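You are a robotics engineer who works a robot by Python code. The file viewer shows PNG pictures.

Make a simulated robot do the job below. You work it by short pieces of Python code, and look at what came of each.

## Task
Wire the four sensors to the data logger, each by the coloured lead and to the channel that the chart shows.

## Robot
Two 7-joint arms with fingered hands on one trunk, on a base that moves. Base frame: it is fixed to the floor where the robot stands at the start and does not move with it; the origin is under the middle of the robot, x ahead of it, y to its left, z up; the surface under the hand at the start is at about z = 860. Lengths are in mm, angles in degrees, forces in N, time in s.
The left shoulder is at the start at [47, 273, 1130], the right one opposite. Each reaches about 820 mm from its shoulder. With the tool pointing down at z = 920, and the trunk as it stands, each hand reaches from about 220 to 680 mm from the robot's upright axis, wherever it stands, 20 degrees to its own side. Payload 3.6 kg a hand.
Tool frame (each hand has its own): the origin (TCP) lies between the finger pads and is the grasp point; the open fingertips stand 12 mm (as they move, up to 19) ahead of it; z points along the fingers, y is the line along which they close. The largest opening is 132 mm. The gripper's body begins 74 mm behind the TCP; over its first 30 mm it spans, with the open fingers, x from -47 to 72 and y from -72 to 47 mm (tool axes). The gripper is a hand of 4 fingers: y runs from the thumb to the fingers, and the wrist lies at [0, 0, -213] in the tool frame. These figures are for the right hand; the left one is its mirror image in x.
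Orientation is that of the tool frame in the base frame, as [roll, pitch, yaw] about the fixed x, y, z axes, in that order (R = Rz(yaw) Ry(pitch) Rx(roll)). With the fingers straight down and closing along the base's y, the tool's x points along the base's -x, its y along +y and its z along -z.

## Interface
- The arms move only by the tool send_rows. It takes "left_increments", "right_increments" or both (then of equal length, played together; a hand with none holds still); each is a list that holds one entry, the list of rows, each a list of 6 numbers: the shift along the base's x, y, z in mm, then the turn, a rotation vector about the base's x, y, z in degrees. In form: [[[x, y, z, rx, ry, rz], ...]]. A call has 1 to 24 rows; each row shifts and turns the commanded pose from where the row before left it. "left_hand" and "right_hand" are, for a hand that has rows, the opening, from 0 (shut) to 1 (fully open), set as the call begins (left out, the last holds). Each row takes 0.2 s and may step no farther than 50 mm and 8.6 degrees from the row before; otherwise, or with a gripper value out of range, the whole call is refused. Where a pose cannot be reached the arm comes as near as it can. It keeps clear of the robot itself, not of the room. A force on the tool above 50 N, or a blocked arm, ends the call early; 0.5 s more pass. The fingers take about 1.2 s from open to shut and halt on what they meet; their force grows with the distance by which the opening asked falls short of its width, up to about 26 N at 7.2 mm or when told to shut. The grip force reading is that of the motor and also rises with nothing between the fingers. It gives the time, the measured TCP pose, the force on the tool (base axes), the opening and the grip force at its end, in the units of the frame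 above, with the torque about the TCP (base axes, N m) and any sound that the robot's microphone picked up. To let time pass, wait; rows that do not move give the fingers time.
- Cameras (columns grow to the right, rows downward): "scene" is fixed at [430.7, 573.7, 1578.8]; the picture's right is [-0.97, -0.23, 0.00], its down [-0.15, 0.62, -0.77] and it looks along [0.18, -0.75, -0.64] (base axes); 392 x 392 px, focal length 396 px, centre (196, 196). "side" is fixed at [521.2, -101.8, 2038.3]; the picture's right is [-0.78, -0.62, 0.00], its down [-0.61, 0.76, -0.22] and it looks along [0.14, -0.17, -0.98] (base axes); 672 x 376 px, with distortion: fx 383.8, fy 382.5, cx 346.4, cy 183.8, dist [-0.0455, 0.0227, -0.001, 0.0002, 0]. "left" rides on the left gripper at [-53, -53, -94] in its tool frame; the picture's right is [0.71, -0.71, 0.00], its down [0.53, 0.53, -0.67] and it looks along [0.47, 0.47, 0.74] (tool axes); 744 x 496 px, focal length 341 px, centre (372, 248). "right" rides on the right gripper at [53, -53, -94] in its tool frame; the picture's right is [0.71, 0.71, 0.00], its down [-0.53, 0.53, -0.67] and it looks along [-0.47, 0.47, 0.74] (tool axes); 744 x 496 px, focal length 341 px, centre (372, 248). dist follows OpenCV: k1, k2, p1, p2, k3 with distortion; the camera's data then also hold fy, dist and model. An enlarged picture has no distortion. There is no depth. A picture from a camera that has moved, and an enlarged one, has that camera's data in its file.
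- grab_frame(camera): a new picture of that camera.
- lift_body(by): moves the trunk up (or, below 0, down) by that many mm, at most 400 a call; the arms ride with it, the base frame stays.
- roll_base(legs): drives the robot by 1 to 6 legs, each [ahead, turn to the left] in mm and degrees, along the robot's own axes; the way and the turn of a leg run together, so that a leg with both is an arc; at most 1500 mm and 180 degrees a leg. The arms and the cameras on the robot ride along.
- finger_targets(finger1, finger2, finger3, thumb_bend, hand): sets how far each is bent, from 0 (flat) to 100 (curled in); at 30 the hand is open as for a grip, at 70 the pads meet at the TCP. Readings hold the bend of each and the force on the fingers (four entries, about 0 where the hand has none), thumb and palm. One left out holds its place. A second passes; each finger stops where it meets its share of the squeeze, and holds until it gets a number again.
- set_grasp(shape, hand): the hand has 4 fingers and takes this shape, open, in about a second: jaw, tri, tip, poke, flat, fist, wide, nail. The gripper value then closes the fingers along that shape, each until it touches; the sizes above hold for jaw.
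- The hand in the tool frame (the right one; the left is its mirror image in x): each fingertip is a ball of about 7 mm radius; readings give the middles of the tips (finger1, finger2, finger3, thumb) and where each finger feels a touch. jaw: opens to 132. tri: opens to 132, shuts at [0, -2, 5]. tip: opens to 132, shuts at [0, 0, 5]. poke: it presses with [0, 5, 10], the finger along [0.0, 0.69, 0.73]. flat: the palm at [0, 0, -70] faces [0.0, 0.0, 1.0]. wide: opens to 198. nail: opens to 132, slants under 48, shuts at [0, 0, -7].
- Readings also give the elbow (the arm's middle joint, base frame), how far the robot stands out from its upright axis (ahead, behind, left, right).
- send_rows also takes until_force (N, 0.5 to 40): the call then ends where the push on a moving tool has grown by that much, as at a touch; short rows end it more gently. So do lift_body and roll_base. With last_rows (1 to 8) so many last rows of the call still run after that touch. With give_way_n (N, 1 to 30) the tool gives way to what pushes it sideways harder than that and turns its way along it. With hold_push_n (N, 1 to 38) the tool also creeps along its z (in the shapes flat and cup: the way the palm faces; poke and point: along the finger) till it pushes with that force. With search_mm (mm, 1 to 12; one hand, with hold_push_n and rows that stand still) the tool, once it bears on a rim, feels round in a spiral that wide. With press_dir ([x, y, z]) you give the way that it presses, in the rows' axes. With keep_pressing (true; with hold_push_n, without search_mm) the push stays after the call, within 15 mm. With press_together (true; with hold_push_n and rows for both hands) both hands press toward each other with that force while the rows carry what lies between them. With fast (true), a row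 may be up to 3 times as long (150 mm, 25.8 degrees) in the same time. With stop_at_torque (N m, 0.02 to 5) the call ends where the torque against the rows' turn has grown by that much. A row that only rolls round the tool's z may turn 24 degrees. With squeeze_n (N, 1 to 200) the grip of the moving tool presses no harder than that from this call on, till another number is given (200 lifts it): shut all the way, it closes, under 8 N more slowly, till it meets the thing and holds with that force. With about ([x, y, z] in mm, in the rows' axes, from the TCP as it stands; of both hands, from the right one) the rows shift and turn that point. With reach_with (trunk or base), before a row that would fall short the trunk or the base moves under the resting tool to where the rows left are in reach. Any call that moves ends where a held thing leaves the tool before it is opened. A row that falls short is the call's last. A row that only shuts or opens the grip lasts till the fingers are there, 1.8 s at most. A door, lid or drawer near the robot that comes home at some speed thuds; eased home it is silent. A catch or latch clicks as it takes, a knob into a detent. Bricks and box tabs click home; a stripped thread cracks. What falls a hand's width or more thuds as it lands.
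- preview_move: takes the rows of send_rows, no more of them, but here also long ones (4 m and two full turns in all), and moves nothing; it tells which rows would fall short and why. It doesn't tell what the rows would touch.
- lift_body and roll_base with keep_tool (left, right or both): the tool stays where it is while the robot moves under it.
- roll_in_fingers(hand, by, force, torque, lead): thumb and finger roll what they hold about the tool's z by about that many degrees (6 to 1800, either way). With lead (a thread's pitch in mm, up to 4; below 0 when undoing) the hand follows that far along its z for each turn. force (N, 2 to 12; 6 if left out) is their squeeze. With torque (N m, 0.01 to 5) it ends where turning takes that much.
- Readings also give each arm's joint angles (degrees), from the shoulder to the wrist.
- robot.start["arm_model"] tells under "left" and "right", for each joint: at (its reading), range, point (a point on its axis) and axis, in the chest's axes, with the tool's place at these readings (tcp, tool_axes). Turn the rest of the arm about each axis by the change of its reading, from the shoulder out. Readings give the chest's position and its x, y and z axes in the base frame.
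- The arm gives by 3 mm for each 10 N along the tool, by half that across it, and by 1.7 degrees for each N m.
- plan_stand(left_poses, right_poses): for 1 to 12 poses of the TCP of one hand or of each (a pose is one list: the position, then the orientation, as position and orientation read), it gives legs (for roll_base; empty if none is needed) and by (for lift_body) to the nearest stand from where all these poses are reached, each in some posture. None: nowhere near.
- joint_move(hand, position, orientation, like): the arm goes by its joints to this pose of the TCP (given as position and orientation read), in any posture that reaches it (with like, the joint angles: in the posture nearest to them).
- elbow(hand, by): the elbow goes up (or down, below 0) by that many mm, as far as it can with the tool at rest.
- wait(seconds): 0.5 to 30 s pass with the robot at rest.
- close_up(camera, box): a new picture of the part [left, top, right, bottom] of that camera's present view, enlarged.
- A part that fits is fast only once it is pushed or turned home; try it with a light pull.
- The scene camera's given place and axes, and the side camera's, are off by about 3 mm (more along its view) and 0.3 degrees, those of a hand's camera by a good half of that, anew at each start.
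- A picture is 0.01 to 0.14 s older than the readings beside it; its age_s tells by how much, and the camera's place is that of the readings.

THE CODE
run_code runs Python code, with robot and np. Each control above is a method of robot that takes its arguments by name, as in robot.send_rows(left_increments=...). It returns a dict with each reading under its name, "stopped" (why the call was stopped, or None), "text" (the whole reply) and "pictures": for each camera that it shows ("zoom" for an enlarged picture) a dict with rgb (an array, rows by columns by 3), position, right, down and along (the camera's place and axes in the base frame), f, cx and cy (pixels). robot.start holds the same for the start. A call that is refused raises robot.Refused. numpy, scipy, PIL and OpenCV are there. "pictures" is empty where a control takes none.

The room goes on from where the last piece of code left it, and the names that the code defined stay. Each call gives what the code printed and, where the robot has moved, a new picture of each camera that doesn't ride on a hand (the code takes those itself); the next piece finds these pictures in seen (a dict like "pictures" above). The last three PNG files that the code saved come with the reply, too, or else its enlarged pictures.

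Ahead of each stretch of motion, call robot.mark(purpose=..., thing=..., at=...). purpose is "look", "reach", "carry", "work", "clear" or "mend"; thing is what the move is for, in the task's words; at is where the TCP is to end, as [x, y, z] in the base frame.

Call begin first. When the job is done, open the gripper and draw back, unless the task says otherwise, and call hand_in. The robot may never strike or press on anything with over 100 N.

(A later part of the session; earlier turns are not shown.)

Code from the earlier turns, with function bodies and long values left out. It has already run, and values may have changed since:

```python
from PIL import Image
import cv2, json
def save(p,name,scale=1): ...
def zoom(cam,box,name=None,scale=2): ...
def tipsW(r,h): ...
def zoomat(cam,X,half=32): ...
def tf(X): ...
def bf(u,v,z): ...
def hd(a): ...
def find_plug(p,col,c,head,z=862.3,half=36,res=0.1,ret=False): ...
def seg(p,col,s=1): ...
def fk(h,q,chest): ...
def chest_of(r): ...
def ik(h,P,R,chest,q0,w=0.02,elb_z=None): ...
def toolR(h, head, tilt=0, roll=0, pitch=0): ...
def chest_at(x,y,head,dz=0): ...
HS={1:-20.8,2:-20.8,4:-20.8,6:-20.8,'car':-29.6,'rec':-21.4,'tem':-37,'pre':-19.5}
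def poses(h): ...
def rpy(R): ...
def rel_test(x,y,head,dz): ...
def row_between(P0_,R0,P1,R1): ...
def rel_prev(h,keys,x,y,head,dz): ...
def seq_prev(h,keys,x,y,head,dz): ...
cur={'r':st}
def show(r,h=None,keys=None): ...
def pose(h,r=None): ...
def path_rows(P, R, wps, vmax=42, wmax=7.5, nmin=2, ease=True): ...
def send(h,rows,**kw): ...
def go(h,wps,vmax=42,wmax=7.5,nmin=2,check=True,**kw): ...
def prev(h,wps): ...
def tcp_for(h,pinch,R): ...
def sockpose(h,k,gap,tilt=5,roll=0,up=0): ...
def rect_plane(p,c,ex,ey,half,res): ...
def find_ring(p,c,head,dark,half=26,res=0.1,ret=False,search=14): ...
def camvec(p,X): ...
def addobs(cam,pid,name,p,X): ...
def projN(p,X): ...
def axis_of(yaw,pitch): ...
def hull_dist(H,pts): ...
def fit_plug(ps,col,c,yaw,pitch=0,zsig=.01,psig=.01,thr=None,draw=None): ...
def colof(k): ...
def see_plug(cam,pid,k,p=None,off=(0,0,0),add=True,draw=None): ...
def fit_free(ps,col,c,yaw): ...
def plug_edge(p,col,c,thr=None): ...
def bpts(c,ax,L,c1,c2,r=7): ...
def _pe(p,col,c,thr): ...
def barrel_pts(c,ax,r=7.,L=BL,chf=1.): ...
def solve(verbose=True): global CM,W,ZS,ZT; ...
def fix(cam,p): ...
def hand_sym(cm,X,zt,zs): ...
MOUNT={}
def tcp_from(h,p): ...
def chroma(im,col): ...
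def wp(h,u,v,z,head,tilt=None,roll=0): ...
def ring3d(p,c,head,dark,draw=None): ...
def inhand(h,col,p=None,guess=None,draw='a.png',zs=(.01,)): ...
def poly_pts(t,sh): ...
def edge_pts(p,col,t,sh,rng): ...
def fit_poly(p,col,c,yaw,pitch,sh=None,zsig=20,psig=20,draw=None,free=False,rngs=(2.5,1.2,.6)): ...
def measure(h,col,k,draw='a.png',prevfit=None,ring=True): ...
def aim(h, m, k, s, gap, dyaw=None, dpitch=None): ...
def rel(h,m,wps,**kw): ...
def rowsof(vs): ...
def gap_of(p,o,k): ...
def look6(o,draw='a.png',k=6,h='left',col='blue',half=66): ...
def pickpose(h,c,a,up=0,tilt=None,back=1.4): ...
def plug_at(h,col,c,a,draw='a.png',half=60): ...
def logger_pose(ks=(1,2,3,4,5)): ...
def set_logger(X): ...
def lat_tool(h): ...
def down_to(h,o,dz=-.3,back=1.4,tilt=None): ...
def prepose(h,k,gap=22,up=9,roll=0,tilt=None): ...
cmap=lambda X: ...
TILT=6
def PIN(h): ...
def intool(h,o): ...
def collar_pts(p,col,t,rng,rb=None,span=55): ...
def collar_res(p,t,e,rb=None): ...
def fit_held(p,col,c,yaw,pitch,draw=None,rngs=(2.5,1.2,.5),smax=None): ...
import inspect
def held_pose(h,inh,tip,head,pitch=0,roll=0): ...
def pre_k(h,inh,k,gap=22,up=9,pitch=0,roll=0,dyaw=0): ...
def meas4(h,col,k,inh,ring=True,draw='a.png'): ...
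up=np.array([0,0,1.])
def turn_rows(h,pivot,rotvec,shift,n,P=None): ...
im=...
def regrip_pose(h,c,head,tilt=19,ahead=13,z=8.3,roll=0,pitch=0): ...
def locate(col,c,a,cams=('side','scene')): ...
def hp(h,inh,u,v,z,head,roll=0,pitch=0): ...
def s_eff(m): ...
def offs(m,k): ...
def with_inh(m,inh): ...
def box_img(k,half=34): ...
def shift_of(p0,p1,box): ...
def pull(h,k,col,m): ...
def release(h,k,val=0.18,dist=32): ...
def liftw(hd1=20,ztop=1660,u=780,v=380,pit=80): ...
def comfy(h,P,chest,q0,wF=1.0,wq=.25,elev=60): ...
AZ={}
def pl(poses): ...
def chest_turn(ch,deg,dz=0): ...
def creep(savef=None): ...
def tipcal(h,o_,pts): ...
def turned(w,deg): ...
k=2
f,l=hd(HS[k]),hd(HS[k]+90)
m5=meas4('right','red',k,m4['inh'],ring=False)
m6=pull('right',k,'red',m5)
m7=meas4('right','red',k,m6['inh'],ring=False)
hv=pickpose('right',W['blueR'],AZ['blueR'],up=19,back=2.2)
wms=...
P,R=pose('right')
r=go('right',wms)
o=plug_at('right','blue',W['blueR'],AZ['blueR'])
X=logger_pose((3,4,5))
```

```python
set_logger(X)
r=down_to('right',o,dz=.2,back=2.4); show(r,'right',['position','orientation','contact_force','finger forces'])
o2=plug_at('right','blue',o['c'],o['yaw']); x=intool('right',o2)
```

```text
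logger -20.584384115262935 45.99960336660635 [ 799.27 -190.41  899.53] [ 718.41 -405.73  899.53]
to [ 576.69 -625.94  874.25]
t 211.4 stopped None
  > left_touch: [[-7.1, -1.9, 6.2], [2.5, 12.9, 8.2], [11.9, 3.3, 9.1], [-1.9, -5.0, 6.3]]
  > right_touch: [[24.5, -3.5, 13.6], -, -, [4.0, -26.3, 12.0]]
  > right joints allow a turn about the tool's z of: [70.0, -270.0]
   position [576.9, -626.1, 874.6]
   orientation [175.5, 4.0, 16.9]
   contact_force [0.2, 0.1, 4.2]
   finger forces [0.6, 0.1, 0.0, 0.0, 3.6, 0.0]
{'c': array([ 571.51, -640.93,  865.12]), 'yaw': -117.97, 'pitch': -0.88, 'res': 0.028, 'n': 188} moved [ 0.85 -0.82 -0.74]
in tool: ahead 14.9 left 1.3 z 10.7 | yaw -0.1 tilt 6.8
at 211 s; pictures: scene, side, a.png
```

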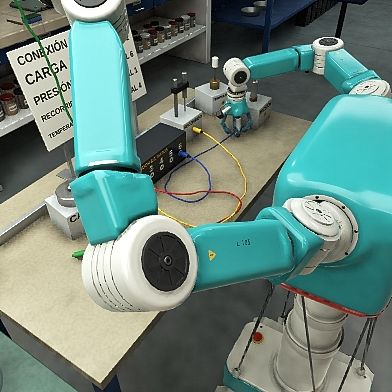

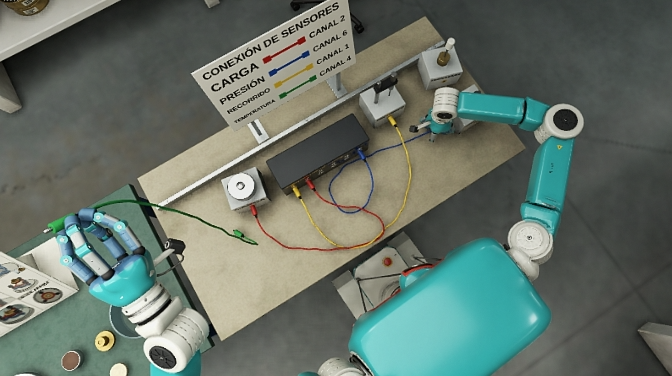

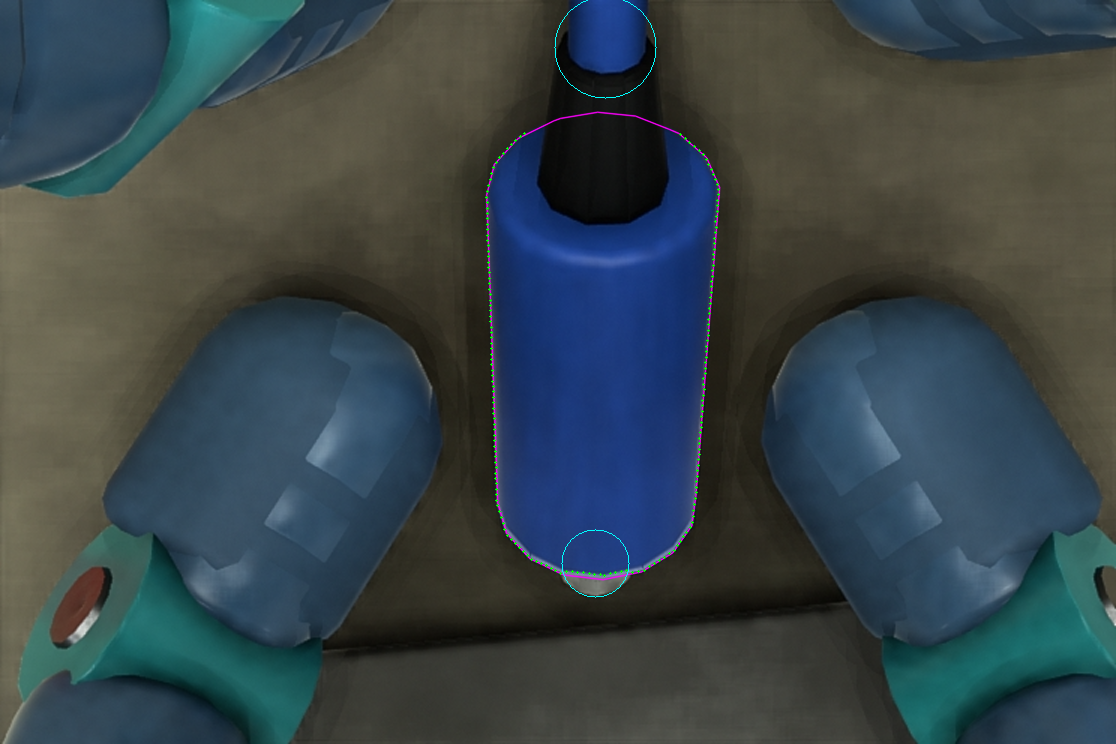

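```python
r=send('right',rowsof([up*.7+hd(o2['yaw'])*.3]+[[0,0,0]]*5),right_hand=0,squeeze_n=12); show(r,'right',['position','contact_force','grasp_force','finger forces','fingertips'])
k='pre'; f,l=hd(HS[k]),hd(HS[k]+90)
mg=meas4('right','blue',k,x,ring=False); inR=mg['inh']; print(tf(mg['tip']),tf(W[k]))
wps=[hp('right',inR,750,-424,888,-96),hp('right',inR,682,-425,912,-80),hp('right',inR,648,-468,915,-42),hp('right',inR,664,-494,912,-12),pre_k('right',inR,k,22,9,pitch=1)]
P,R=pose('right'); rows=path_rows(P,R,wps,vmax=26,wmax=7); print(len(rows)); print(robot.preview_move(right_increments=[rows])['text'][:300]); print(prev('right',wps+[pre_k('right',inR,k,-18,0,pitch=5)])); creep()
```

```text
t 213.1 stopped None
  > left_mean force: [-0.02, 0.16, -0.28]
  > left_touch: [[-6.7, -2.1, 5.9], [3.6, 13.5, 7.5], [12.3, 2.2, 9.4], [-2.1, -4.6, 5.6]]
  > right_mean force: [0.43, 0.7, 3.2]
  > right_touch: [[7.0, -3.3, 5.3], [-2.4, 12.2, 5.9], [-11.6, 3.3, 6.1], [1.9, -6.2, 5.4]]
  > right joints allow a turn about the tool's z of: [70.0, -270.0]
   position [577.0, -626.6, 874.1]
   contact_force [0.5, 1.8, 2.4]
   grasp_force 12.0
   finger forces [6.9, 9.8, 8.7, 0.0, 8.2, 0.0]
   fingertips [[9.8, 0.3, 5.0], [-0.9, 13.3, 5.6], [-15.4, 0.2, 3.7], [-0.3, -10.0, 5.5]]
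plug {'c': array([ 569.75, -641.17,  865.81]), 'yaw': -119.25, 'pitch': -1.05, 'res': 0.017, 'n': (62, 23)} tip [ 557.48 -663.06  865.35]
in tool: ahead 15.0 left 1.0 z 9.8 | yaw -1.2 tilt 7.1
[ 752.9  -428.47  865.35] [ 706.92 -497.26  899.51]
17
every row is in reach
right fingertips at the last pose, as now bent (base frame): [[427.0, -684.0, 909.0], [444.0, -686.0, 911.0], [438.0, -706.0, 912.0], [422.0, -697.0, 909.0]]
every row is in reach
green creep px (9 px/mm) 0 4 0.96 forces [8.8, 13.0, 12.1, 0.0, 10.0, 0.0] [[-6.7, -2.1, 5.9], [3.6, 13.5, 7.5], [12.3, 2.2, 9.4], [-2.1, -4.6, 5.6]]
at 213 s; pictures: scene, side, a.png
```

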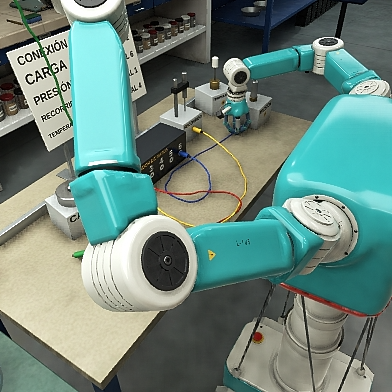

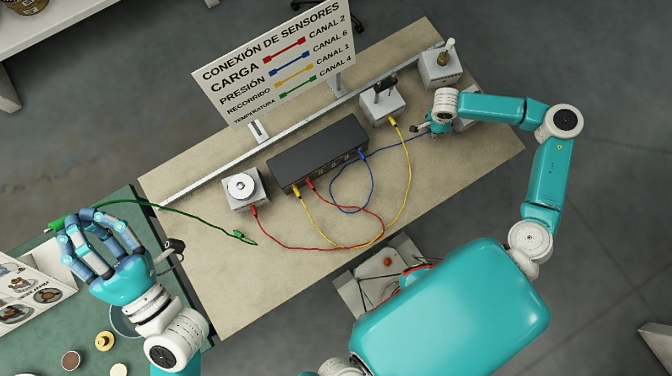

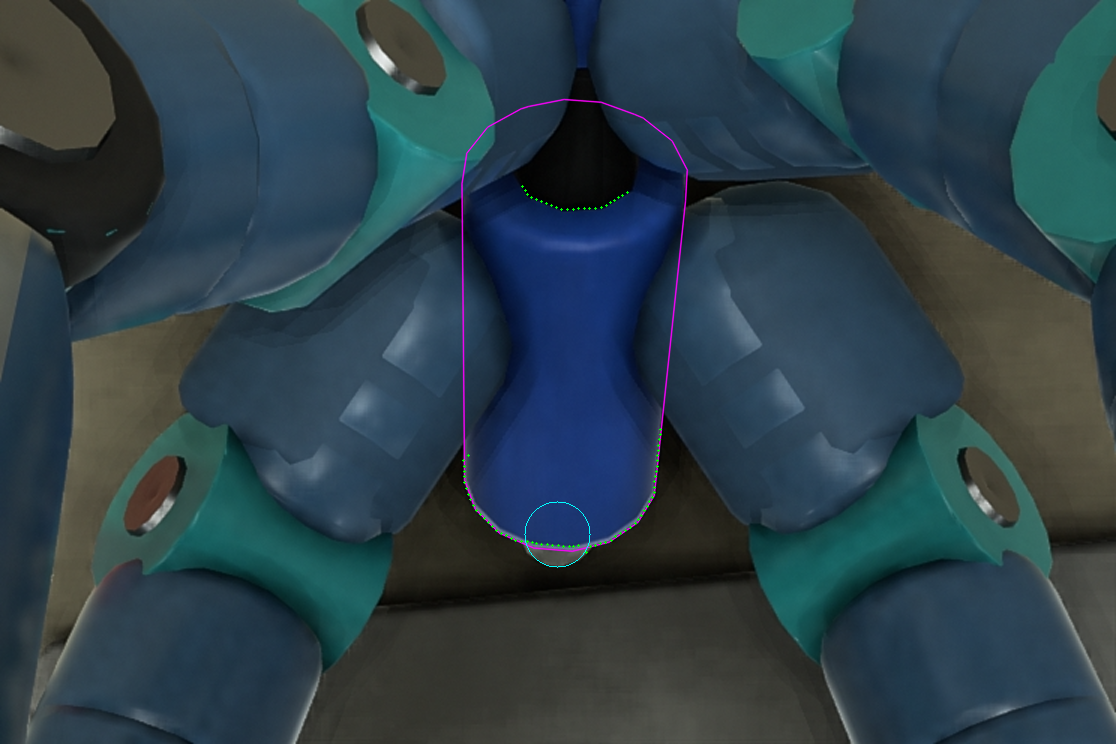

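```python
robot.mark(purpose='carry',thing='blue lead to the PRESIÓN sensor',at=[float(x) for x in pre_k('right',inR,k,0,0)[0]])
r=send('right',rows); show(r,'right',['position','orientation','contact_force','finger forces','joint angles'])
m=meas4('right','blue',k,inR); offs(m,k); offs(with_inh(m,inR),k)
save(zoom('side',[200,40,540,300]),'b.png',2)
```

```text
t 217.0 stopped None
  > left_touch: [[-7.7, -1.7, 5.9], [3.2, 12.9, 7.8], [12.6, 3.1, 9.3], [-1.9, -5.1, 4.7]]
  > right_touch: [[7.0, -3.4, 5.1], [-1.8, 11.5, 7.3], [-12.5, 2.5, 7.4], [1.4, -6.3, 6.6]]
  > right joints allow a turn about the tool's z of: [180.0, -150.0]
   position [430.4, -692.4, 915.5]
   orientation [174.7, 5.7, 116.4]
   contact_force [0.1, 0.8, 0.1]
   finger forces [9.0, 12.1, 11.8, 0.1, 9.7, 0.0]
   joint angles [56.7, 114.0, -64.5, 126.9, 97.8, -64.2, -13.5]
plug {'c': array([ 446.84, -697.59,  905.36]), 'yaw': -19.13, 'pitch': 0.21, 'res': 0.021, 'n': (58, 23)} tip [ 470.55 -705.82  905.45]
in tool: ahead 16.2 left 1.2 z 11.7 | yaw -0.6 tilt 7.6
socket by size [ 488.79 -710.1   898.49] ahead 18.63 left 2.05 up -6.96
socket on plane [ 490.82 -710.74  897.08] ahead 20.74 left 2.13 up -8.37
ring r (np.float64(9.133113275795594), 0.03200951392540752)
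to go: ahead 17.96 left 2.03 up -6.52
to go: ahead 19.44 left 2.49 up -8.47
at 217 s; pictures: scene, side, a.png, c.png, b.png
```

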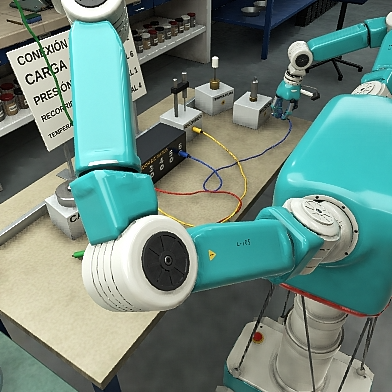

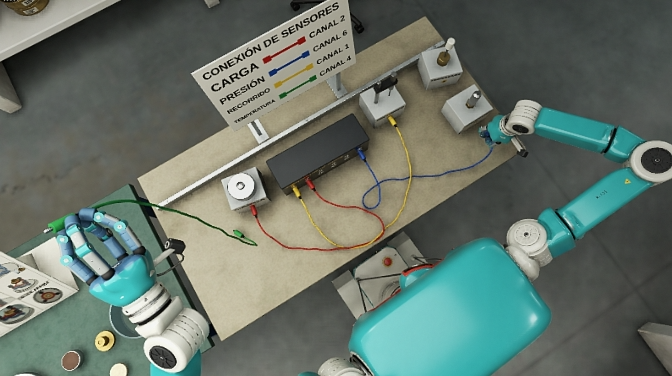

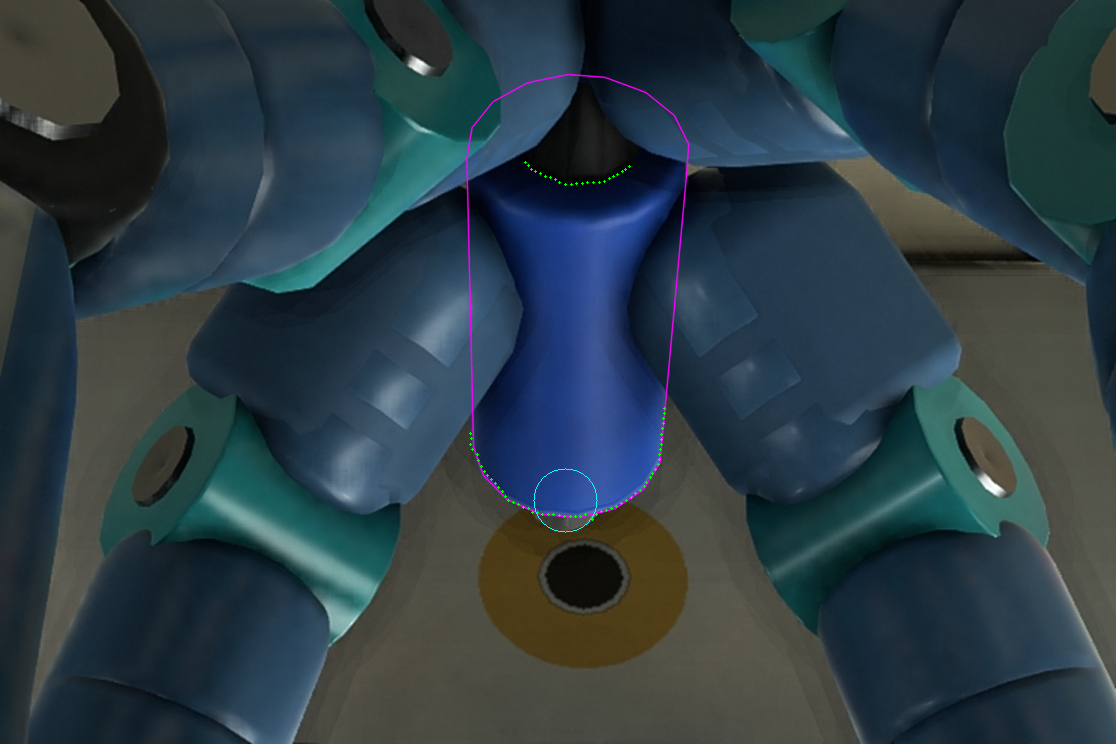

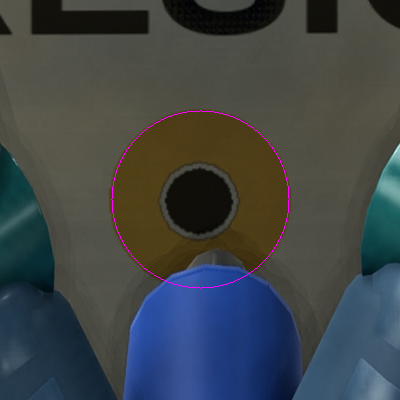

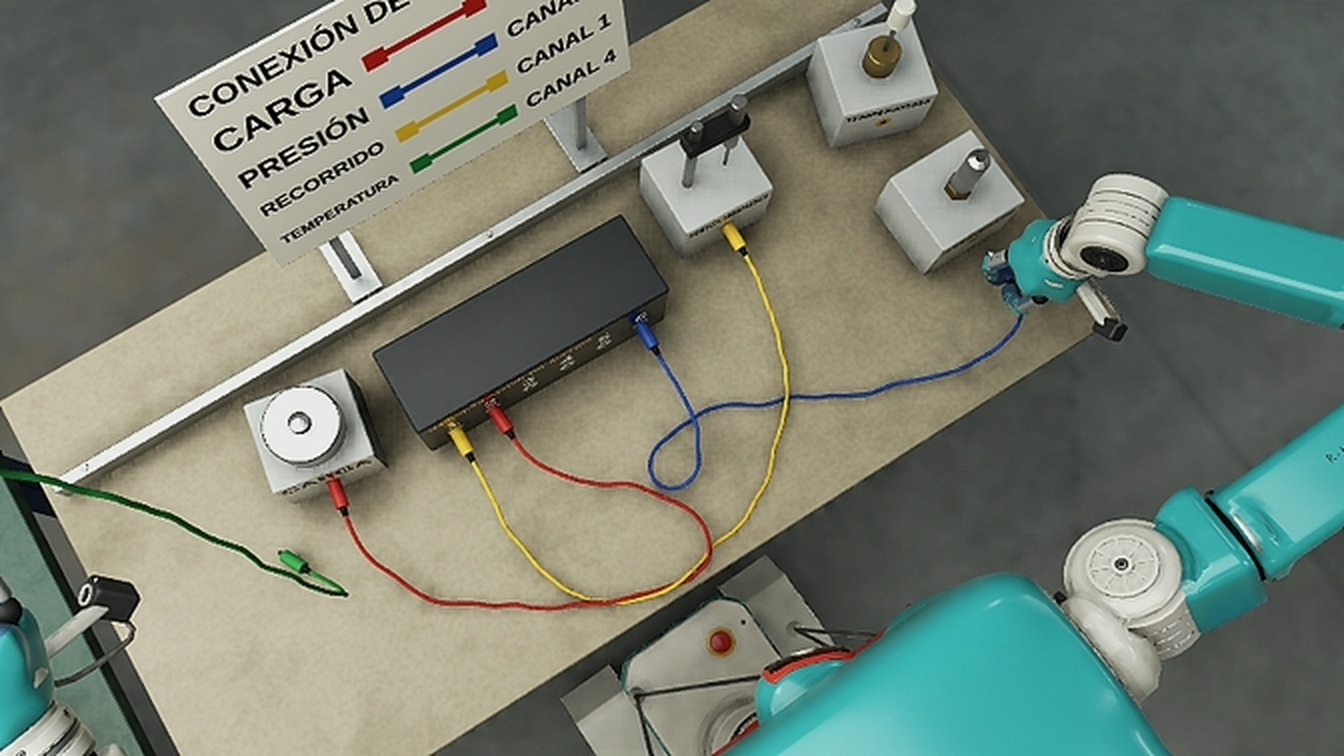

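```python
def along_ray(h,inh,z):
    d=inh[0]-MOUNT[h][0]; return inh[0]+d*(z-inh[0][2])/d[2],inh[1]
inR=along_ray('right',m['inh'],10.6); m=with_inh(m,inR); offs(m,k)
tg=aim('right',m,k,s_eff(m),4,dpitch=1.0-m['pitch'])
r=rel('right',m,[tg],vmax=8); show(r,'right',['position','orientation','contact_force','finger forces'])
m2=meas4('right','blue',k,inR); offs(m2,k); v=offs(with_inh(m2,inR),k); print('vs first',(s_eff(m)-with_inh(m2,inR)['tip'])@np.array([f,l,up]).T)
```

```text
to go: ahead 19.05 left 2.06 up -7.47
t 218.0 stopped None
  > left_touch: [[-7.2, -1.6, 5.9], [2.8, 12.9, 8.2], [11.1, 2.0, 8.0], [-2.6, -4.6, 5.2]]
  > right_touch: [[7.2, -2.8, 6.5], [-3.4, 11.1, 6.1], [-12.2, 2.4, 8.4], [1.9, -6.3, 6.1]]
  > right joints allow a turn about the tool's z of: [180.0, -160.0]
   position [444.0, -694.2, 906.8]
   orientation [174.0, 6.3, 116.3]
   contact_force [-1.2, 0.7, -0.4]
   finger forces [9.2, 12.2, 11.9, 0.1, 9.7, 0.0]
plug {'c': array([ 461.44, -699.23,  898.16]), 'yaw': -19.23, 'pitch': 0.53, 'res': 0.013, 'n': (57, 23)} tip [ 485.14 -707.5   898.4 ]
in tool: ahead 14.9 left 1.1 z 10.3 | yaw -0.7 tilt 8.3
socket by size [ 489.67 -710.18  898.53] ahead 5.17 left -1.01 up 0.13
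socket on plane [ 490.87 -710.58  897.69] ahead 6.43 left -0.99 up -0.70
ring r (np.float64(9.085216253128362), 0.03041852214963736)
to go: ahead 4.50 left -1.02 up 0.57
to go: ahead 4.12 left -1.09 up 0.49
vs first [ 3.27 -1.32  0.47]
at 218 s; pictures: scene, side, a.png, c.png
```

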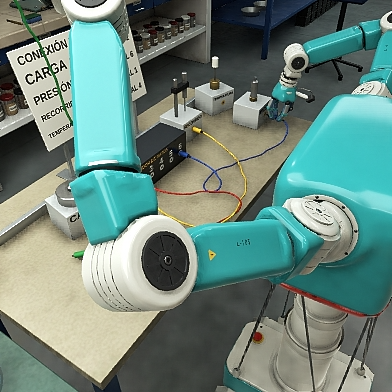

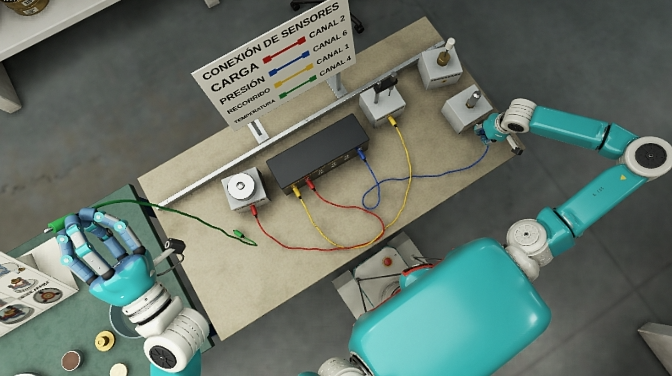

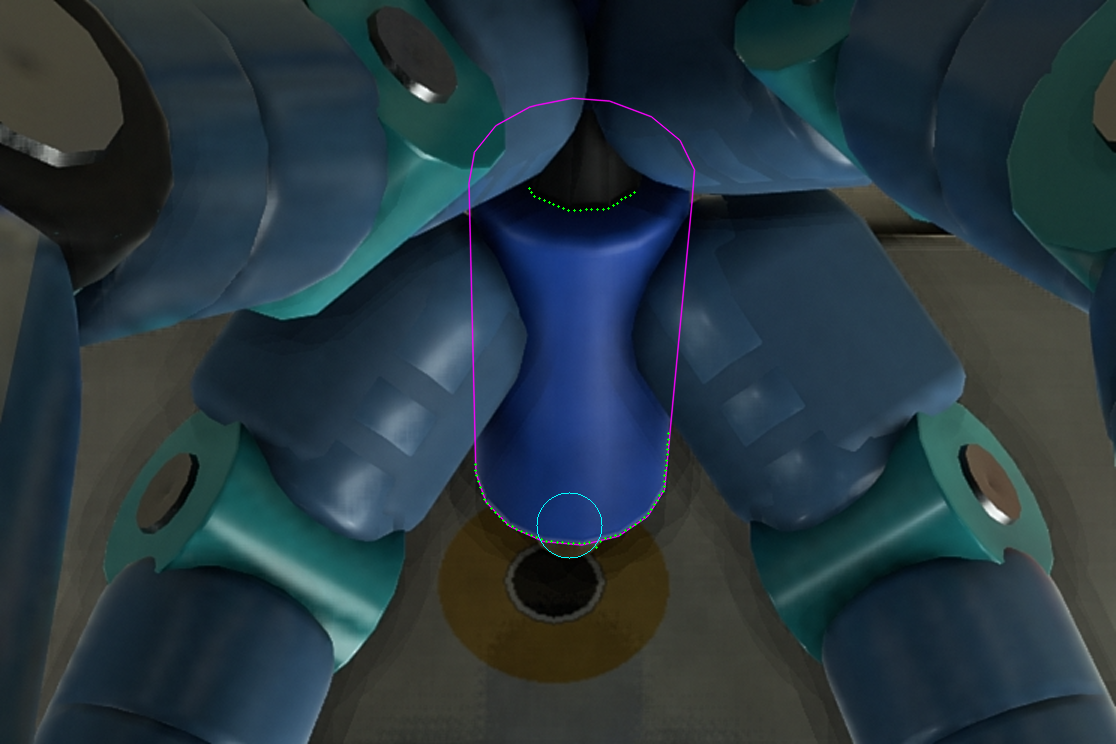

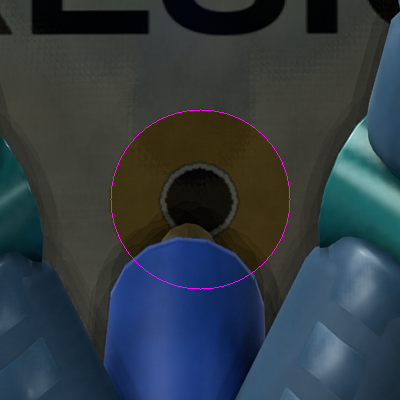

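```python
b0=box_img(k); inR=m2['inh']
robot.mark(purpose='work',thing='blue plug into the PRESIÓN socket',at=[float(x) for x in pose('right')[0]+f*13.8])
P,R=pose('right'); piv=P+R@inR[0]
rows=rowsof([-l*1.0+up*.7+f*.6]+[f*1.7]*6)+turn_rows('right',piv,-l*2,f*2.4+up*.3,2)+rowsof([f*1.5]*9)
r=send('right',rows,until_force=15); show(r,'right',['position','orientation','contact_force','torque','finger forces'])
F=np.array(r['right_contact_force']); print('along',F@f,'left',F@l,'up',F[2])
m3=meas4('right','blue',k,inR,ring=False); print(gap_of(m3['pf'],m3,k)); print('depth',(m3['tip']-s_eff(m2))@f)
b1=box_img(k); save(b1,'b.png'); print(shift_of(b0,b1,(220,80,380,220)))
```

```text
t 221.8 stopped stopped in row 17 (right hand): the force on the tool changed by as much as was asked; the commanded pose now lies on the row's line, as far along as the tool got
  > left_touch: [[-6.1, -1.9, 6.4], [3.4, 13.0, 9.3], [12.5, 3.0, 9.4], [-1.3, -4.6, 6.3]]
  > right_touch: [[6.8, -3.2, 5.7], [-3.2, 12.0, 8.1], [-11.5, 2.7, 9.0], [1.9, -6.2, 6.3]]
  > right joints allow a turn about the tool's z of: [180.0, -160.0]
  > heard: snap
  > stopped in row 17 (right hand): the force on the tool changed by as much as was asked; the commanded pose now lies on the row's line, as far along as the tool got
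   position [458.0, -701.0, 906.8]
   orientation [173.0, 7.3, 116.1]
   contact_force [-6.2, 1.7, 1.6]
   torque [0.01, 0.05, -0.01]
   finger forces [10.3, 14.1, 14.5, 0.0, 10.7, 0.0]
along -6.411848905468918 left -0.4671119923926766 up 1.6
plug {'c': array([ 474.79, -706.01,  899.91]), 'yaw': -19.47, 'pitch': 0.34, 'res': 0.016, 'n': (54, 23)} tip [ 498.46 -714.38  900.05]
in tool: ahead 14.5 left 1.0 z 10.8 | yaw -0.7 tilt 9.7
(-0.15, 0.12)
depth 10.353626494021302
(array([0., 0., 0.]), 1.0)
at 222 s; pictures: scene, side, a.png, b.png
```

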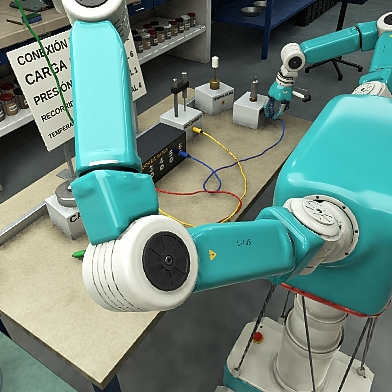

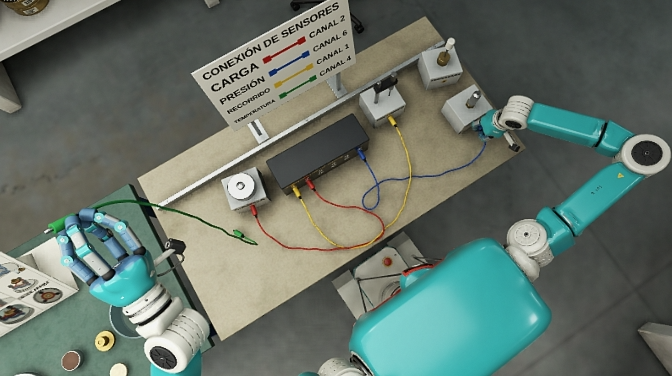

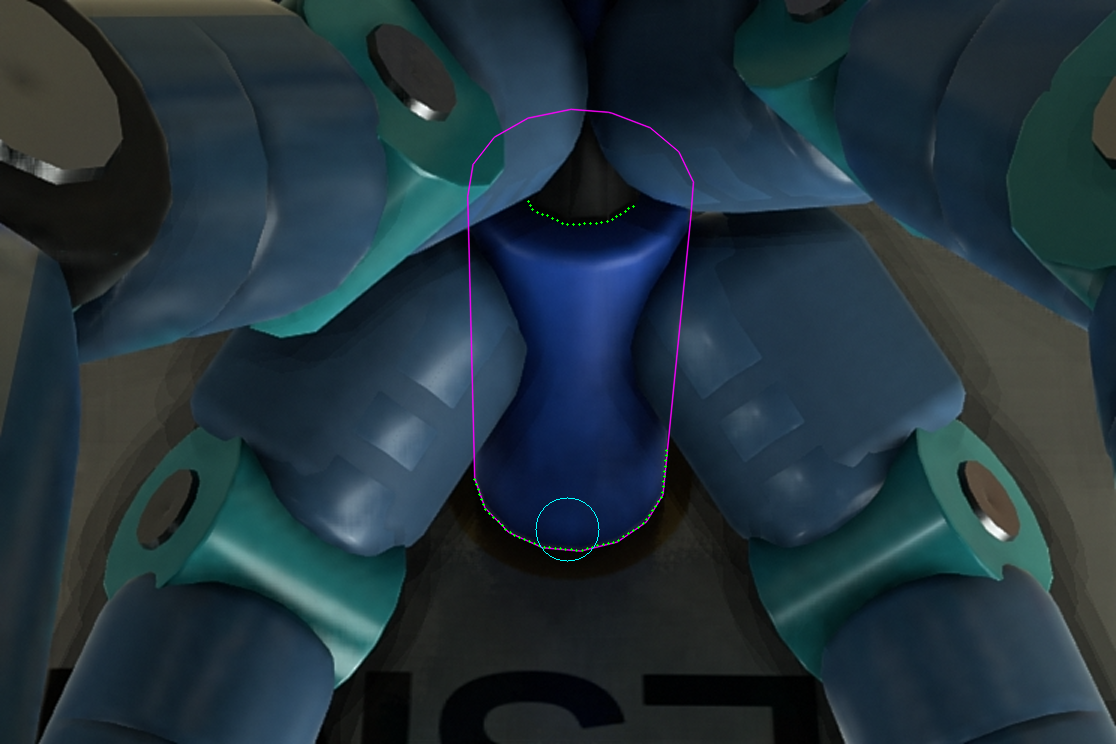

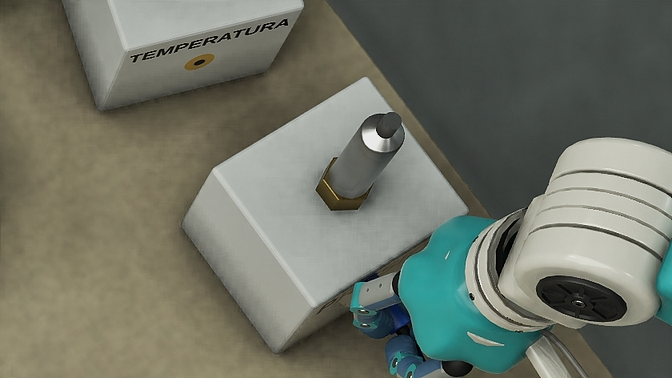

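```python
exec(inspect.getsource(pull).replace('+3)*.5','+3)*.55'))
m6=pull('right',k,'blue',m3); creep('c.png')
pt=fix('side',zoom('side',[180,20,560,340]))
im=cv2.resize(np.asarray(pt['rgb']).astype(np.uint8),None,fx=2.6,fy=2.6,interpolation=cv2.INTER_CUBIC)
for u in range(550,901,50):
    for v in range(-550,401,50):
        x_,y_=projN(pt,bf(u,v,862))*2.6; cv2.circle(im,(int(x_),int(y_)),2,(255,255,255),-1)
        if u%100==0 and v%100==0: cv2.putText(im,'%d,%d'%(u,v),(int(x_)+3,int(y_)-3),0,.36,(255,255,255),1,cv2.LINE_AA)
Image.fromarray(im).save('b.png'); print(cur['r']['left_joint angles'],tf(pose('left')[0]))
```

```text
Traceback (most recent call last):
  File "code150", line 1, in <module>
    exec(inspect.getsource(pull).replace('+3)*.5','+3)*.55'))
         ~~~~~~~~~~~~~~~~~^^^^^^
OSError: could not get source code
at 222 s; pictures: none, as the robot has not moved
```

```python
m6=pull('right',k,'blue',m3); creep('c.png')
def gridview(name,box=(180,20,560,340)):
    pt=fix('side',zoom('side',list(box)))
    im=cv2.resize(np.asarray(pt['rgb']).astype(np.uint8),None,fx=2.6,fy=2.6,interpolation=cv2.INTER_CUBIC)
    for u in range(550,901,50):
        for v in range(-550,401,50):
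            x_,y_=projN(pt,bf(u,v,862))*2.6; cv2.circle(im,(int(x_),int(y_)),2,(255,255,255),-1)
            if u%100==0 and v%100==0: cv2.putText(im,'%d,%d'%(u,v),(int(x_)+3,int(y_)-3),0,.36,(255,255,255),1,cv2.LINE_AA)
    Image.fromarray(im).save(name)
gridview('b.png'); print(cur['r']['left_joint angles'],tf(pose('left')[0]))
```

```text
t 222.9 stopped None
  > left_mean force: [-0.04, 0.18, -0.33]
  > left_touch: [[-6.4, -2.2, 7.5], [2.5, 13.0, 9.5], [12.0, 2.7, 8.6], [-2.2, -4.9, 6.3]]
  > right_mean force: [4.21, -0.69, -1.68]
  > right_touch: [[6.7, -2.4, 6.4], [-2.7, 12.3, 8.5], [-12.7, 3.2, 10.7], [2.5, -6.3, 5.9]]
  > right joints allow a turn about the tool's z of: [180.0, -160.0]
   position [457.7, -700.8, 907.8]
   finger forces [10.7, 11.7, 10.4, 0.0, 11.2, 0.0]
pull 4.198847410369373
plug {'c': array([ 474.57, -705.66,  899.83]), 'yaw': -18.81, 'pitch': -1.07, 'res': 0.015, 'n': (52, 23)} tip [ 498.33 -713.75  899.36]
in tool: ahead 14.9 left 1.3 z 11.5 | yaw -0.1 tilt 11.6
(-0.4, 0.12)
green creep px (9 px/mm) 0 5 0.95 forces [8.6, 13.0, 12.1, 0.0, 10.0, 0.1] [[-6.4, -2.2, 7.5], [2.5, 13.0, 9.5], [12.0, 2.7, 8.6], [-2.2, -4.9, 6.3]]
[110.1, 90.5, -53.2, 100.3, -140.0, 44.7, -123.6] [ 759.53  359.86 1539.5 ]
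at 223 s; pictures: scene, side, a.png, c.png, b.png
```

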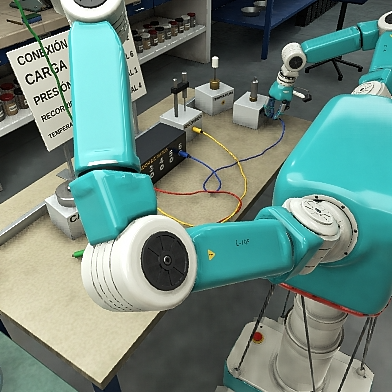

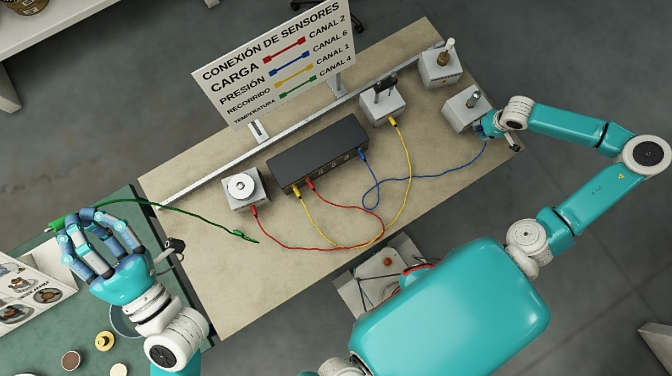

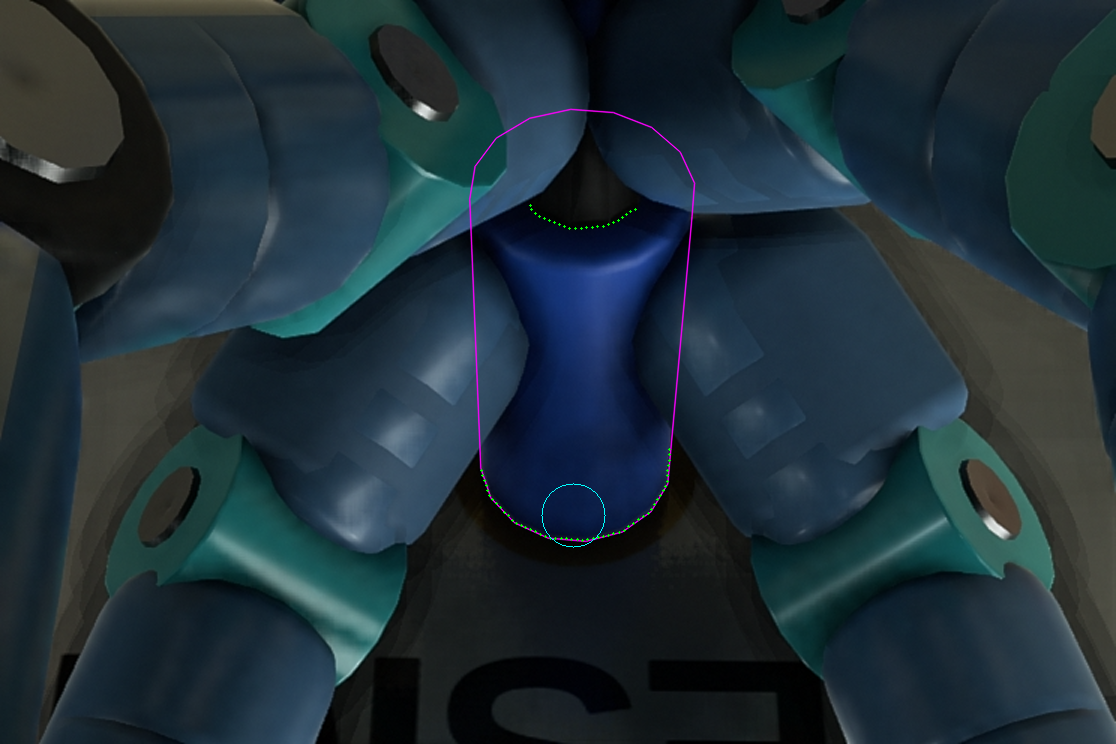

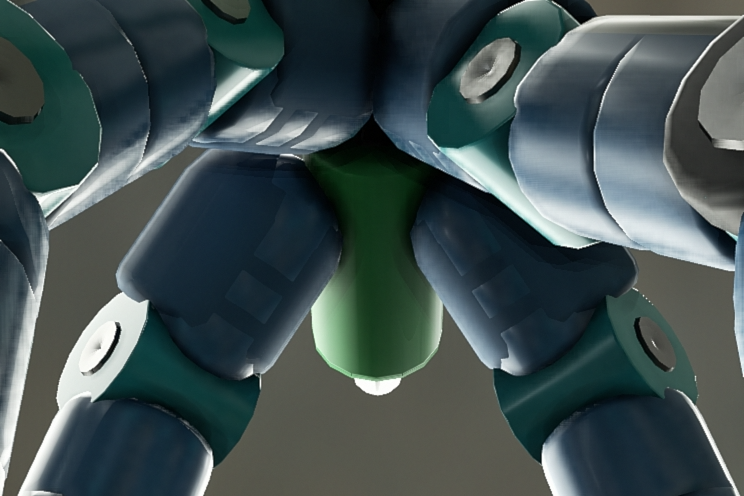

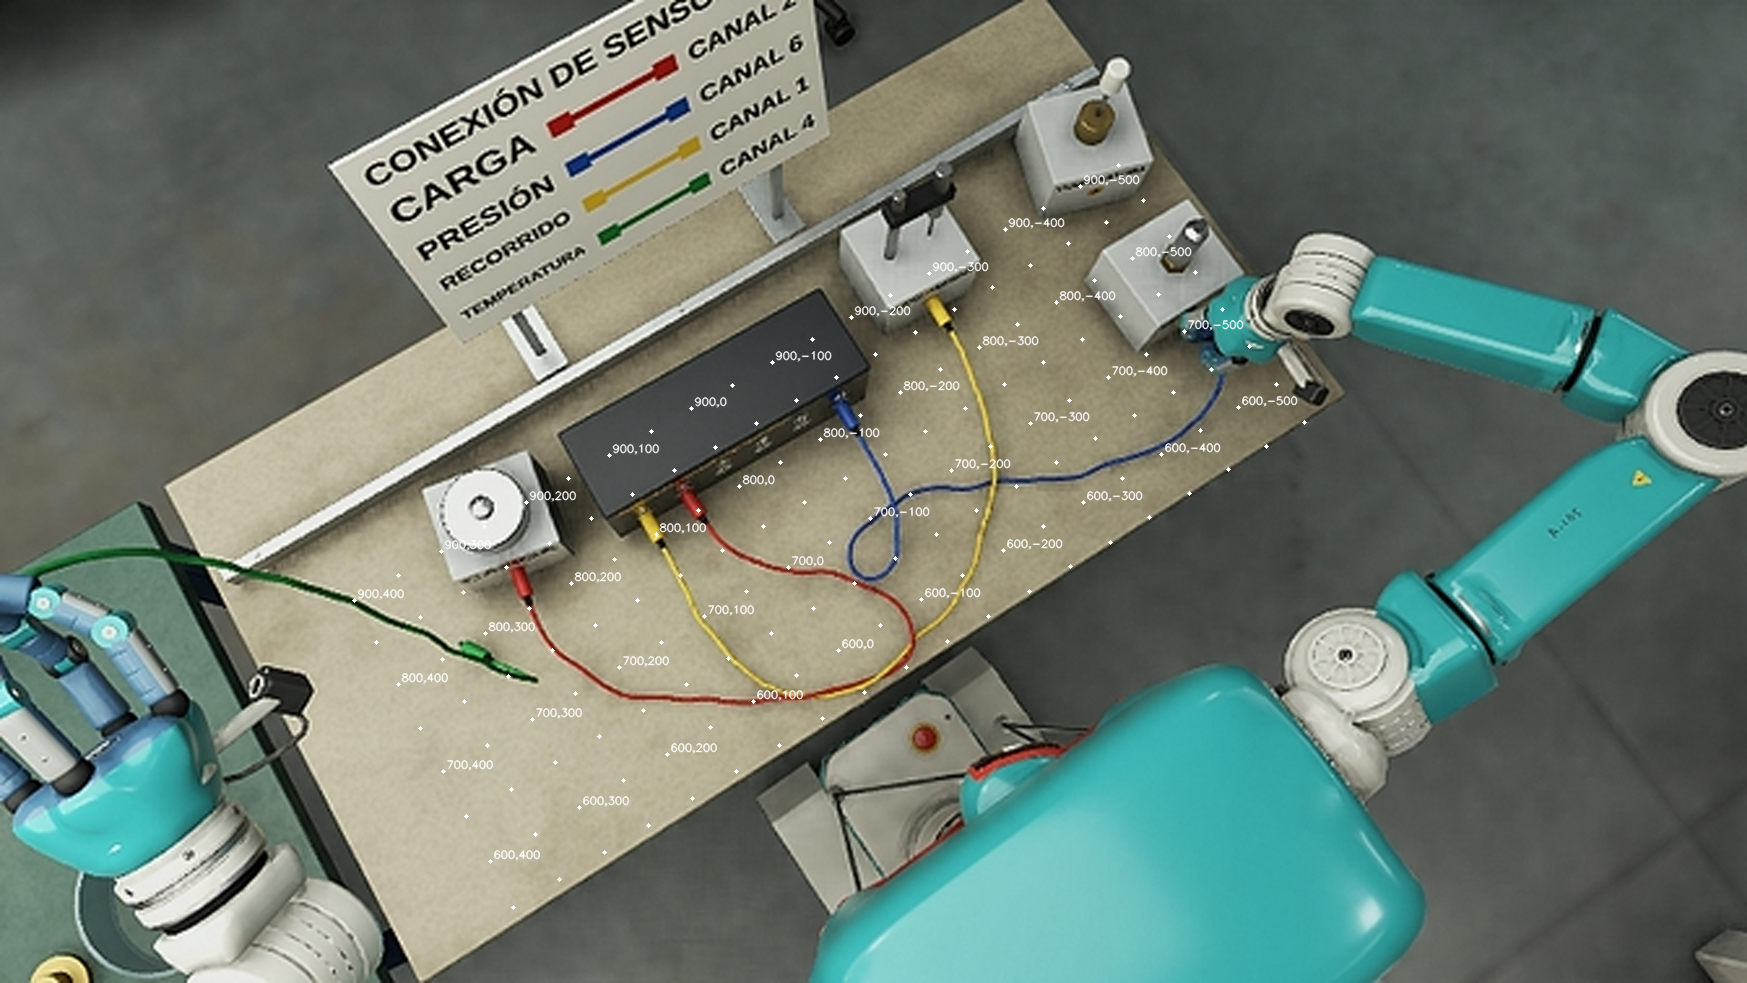

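```python
pR=fix('right',zoom('right',[120,130,630,470])); save(pR,'a.png',2)
pS=fix('side',zoomat('side',pose('left')[0]-pose('left')[1][:,2]*50,70)); save(pS,'b.png',2)
pC=fix('scene',zoomat('scene',pose('right')[0]+up*60,34)); save(pC,'c.png',2.5)
print(cur['r']['right_fingertips'],cur['r']['right_bend'])
```

```text
[[8.5, 0.0, 5.3], [-0.9, 13.3, 5.6], [-15.0, 0.3, 5.1], [-0.5, -9.2, 5.4]] [69.0, 65.0, 65.0, 68.0]
at 223 s; pictures: a.png, b.png, c.png
```

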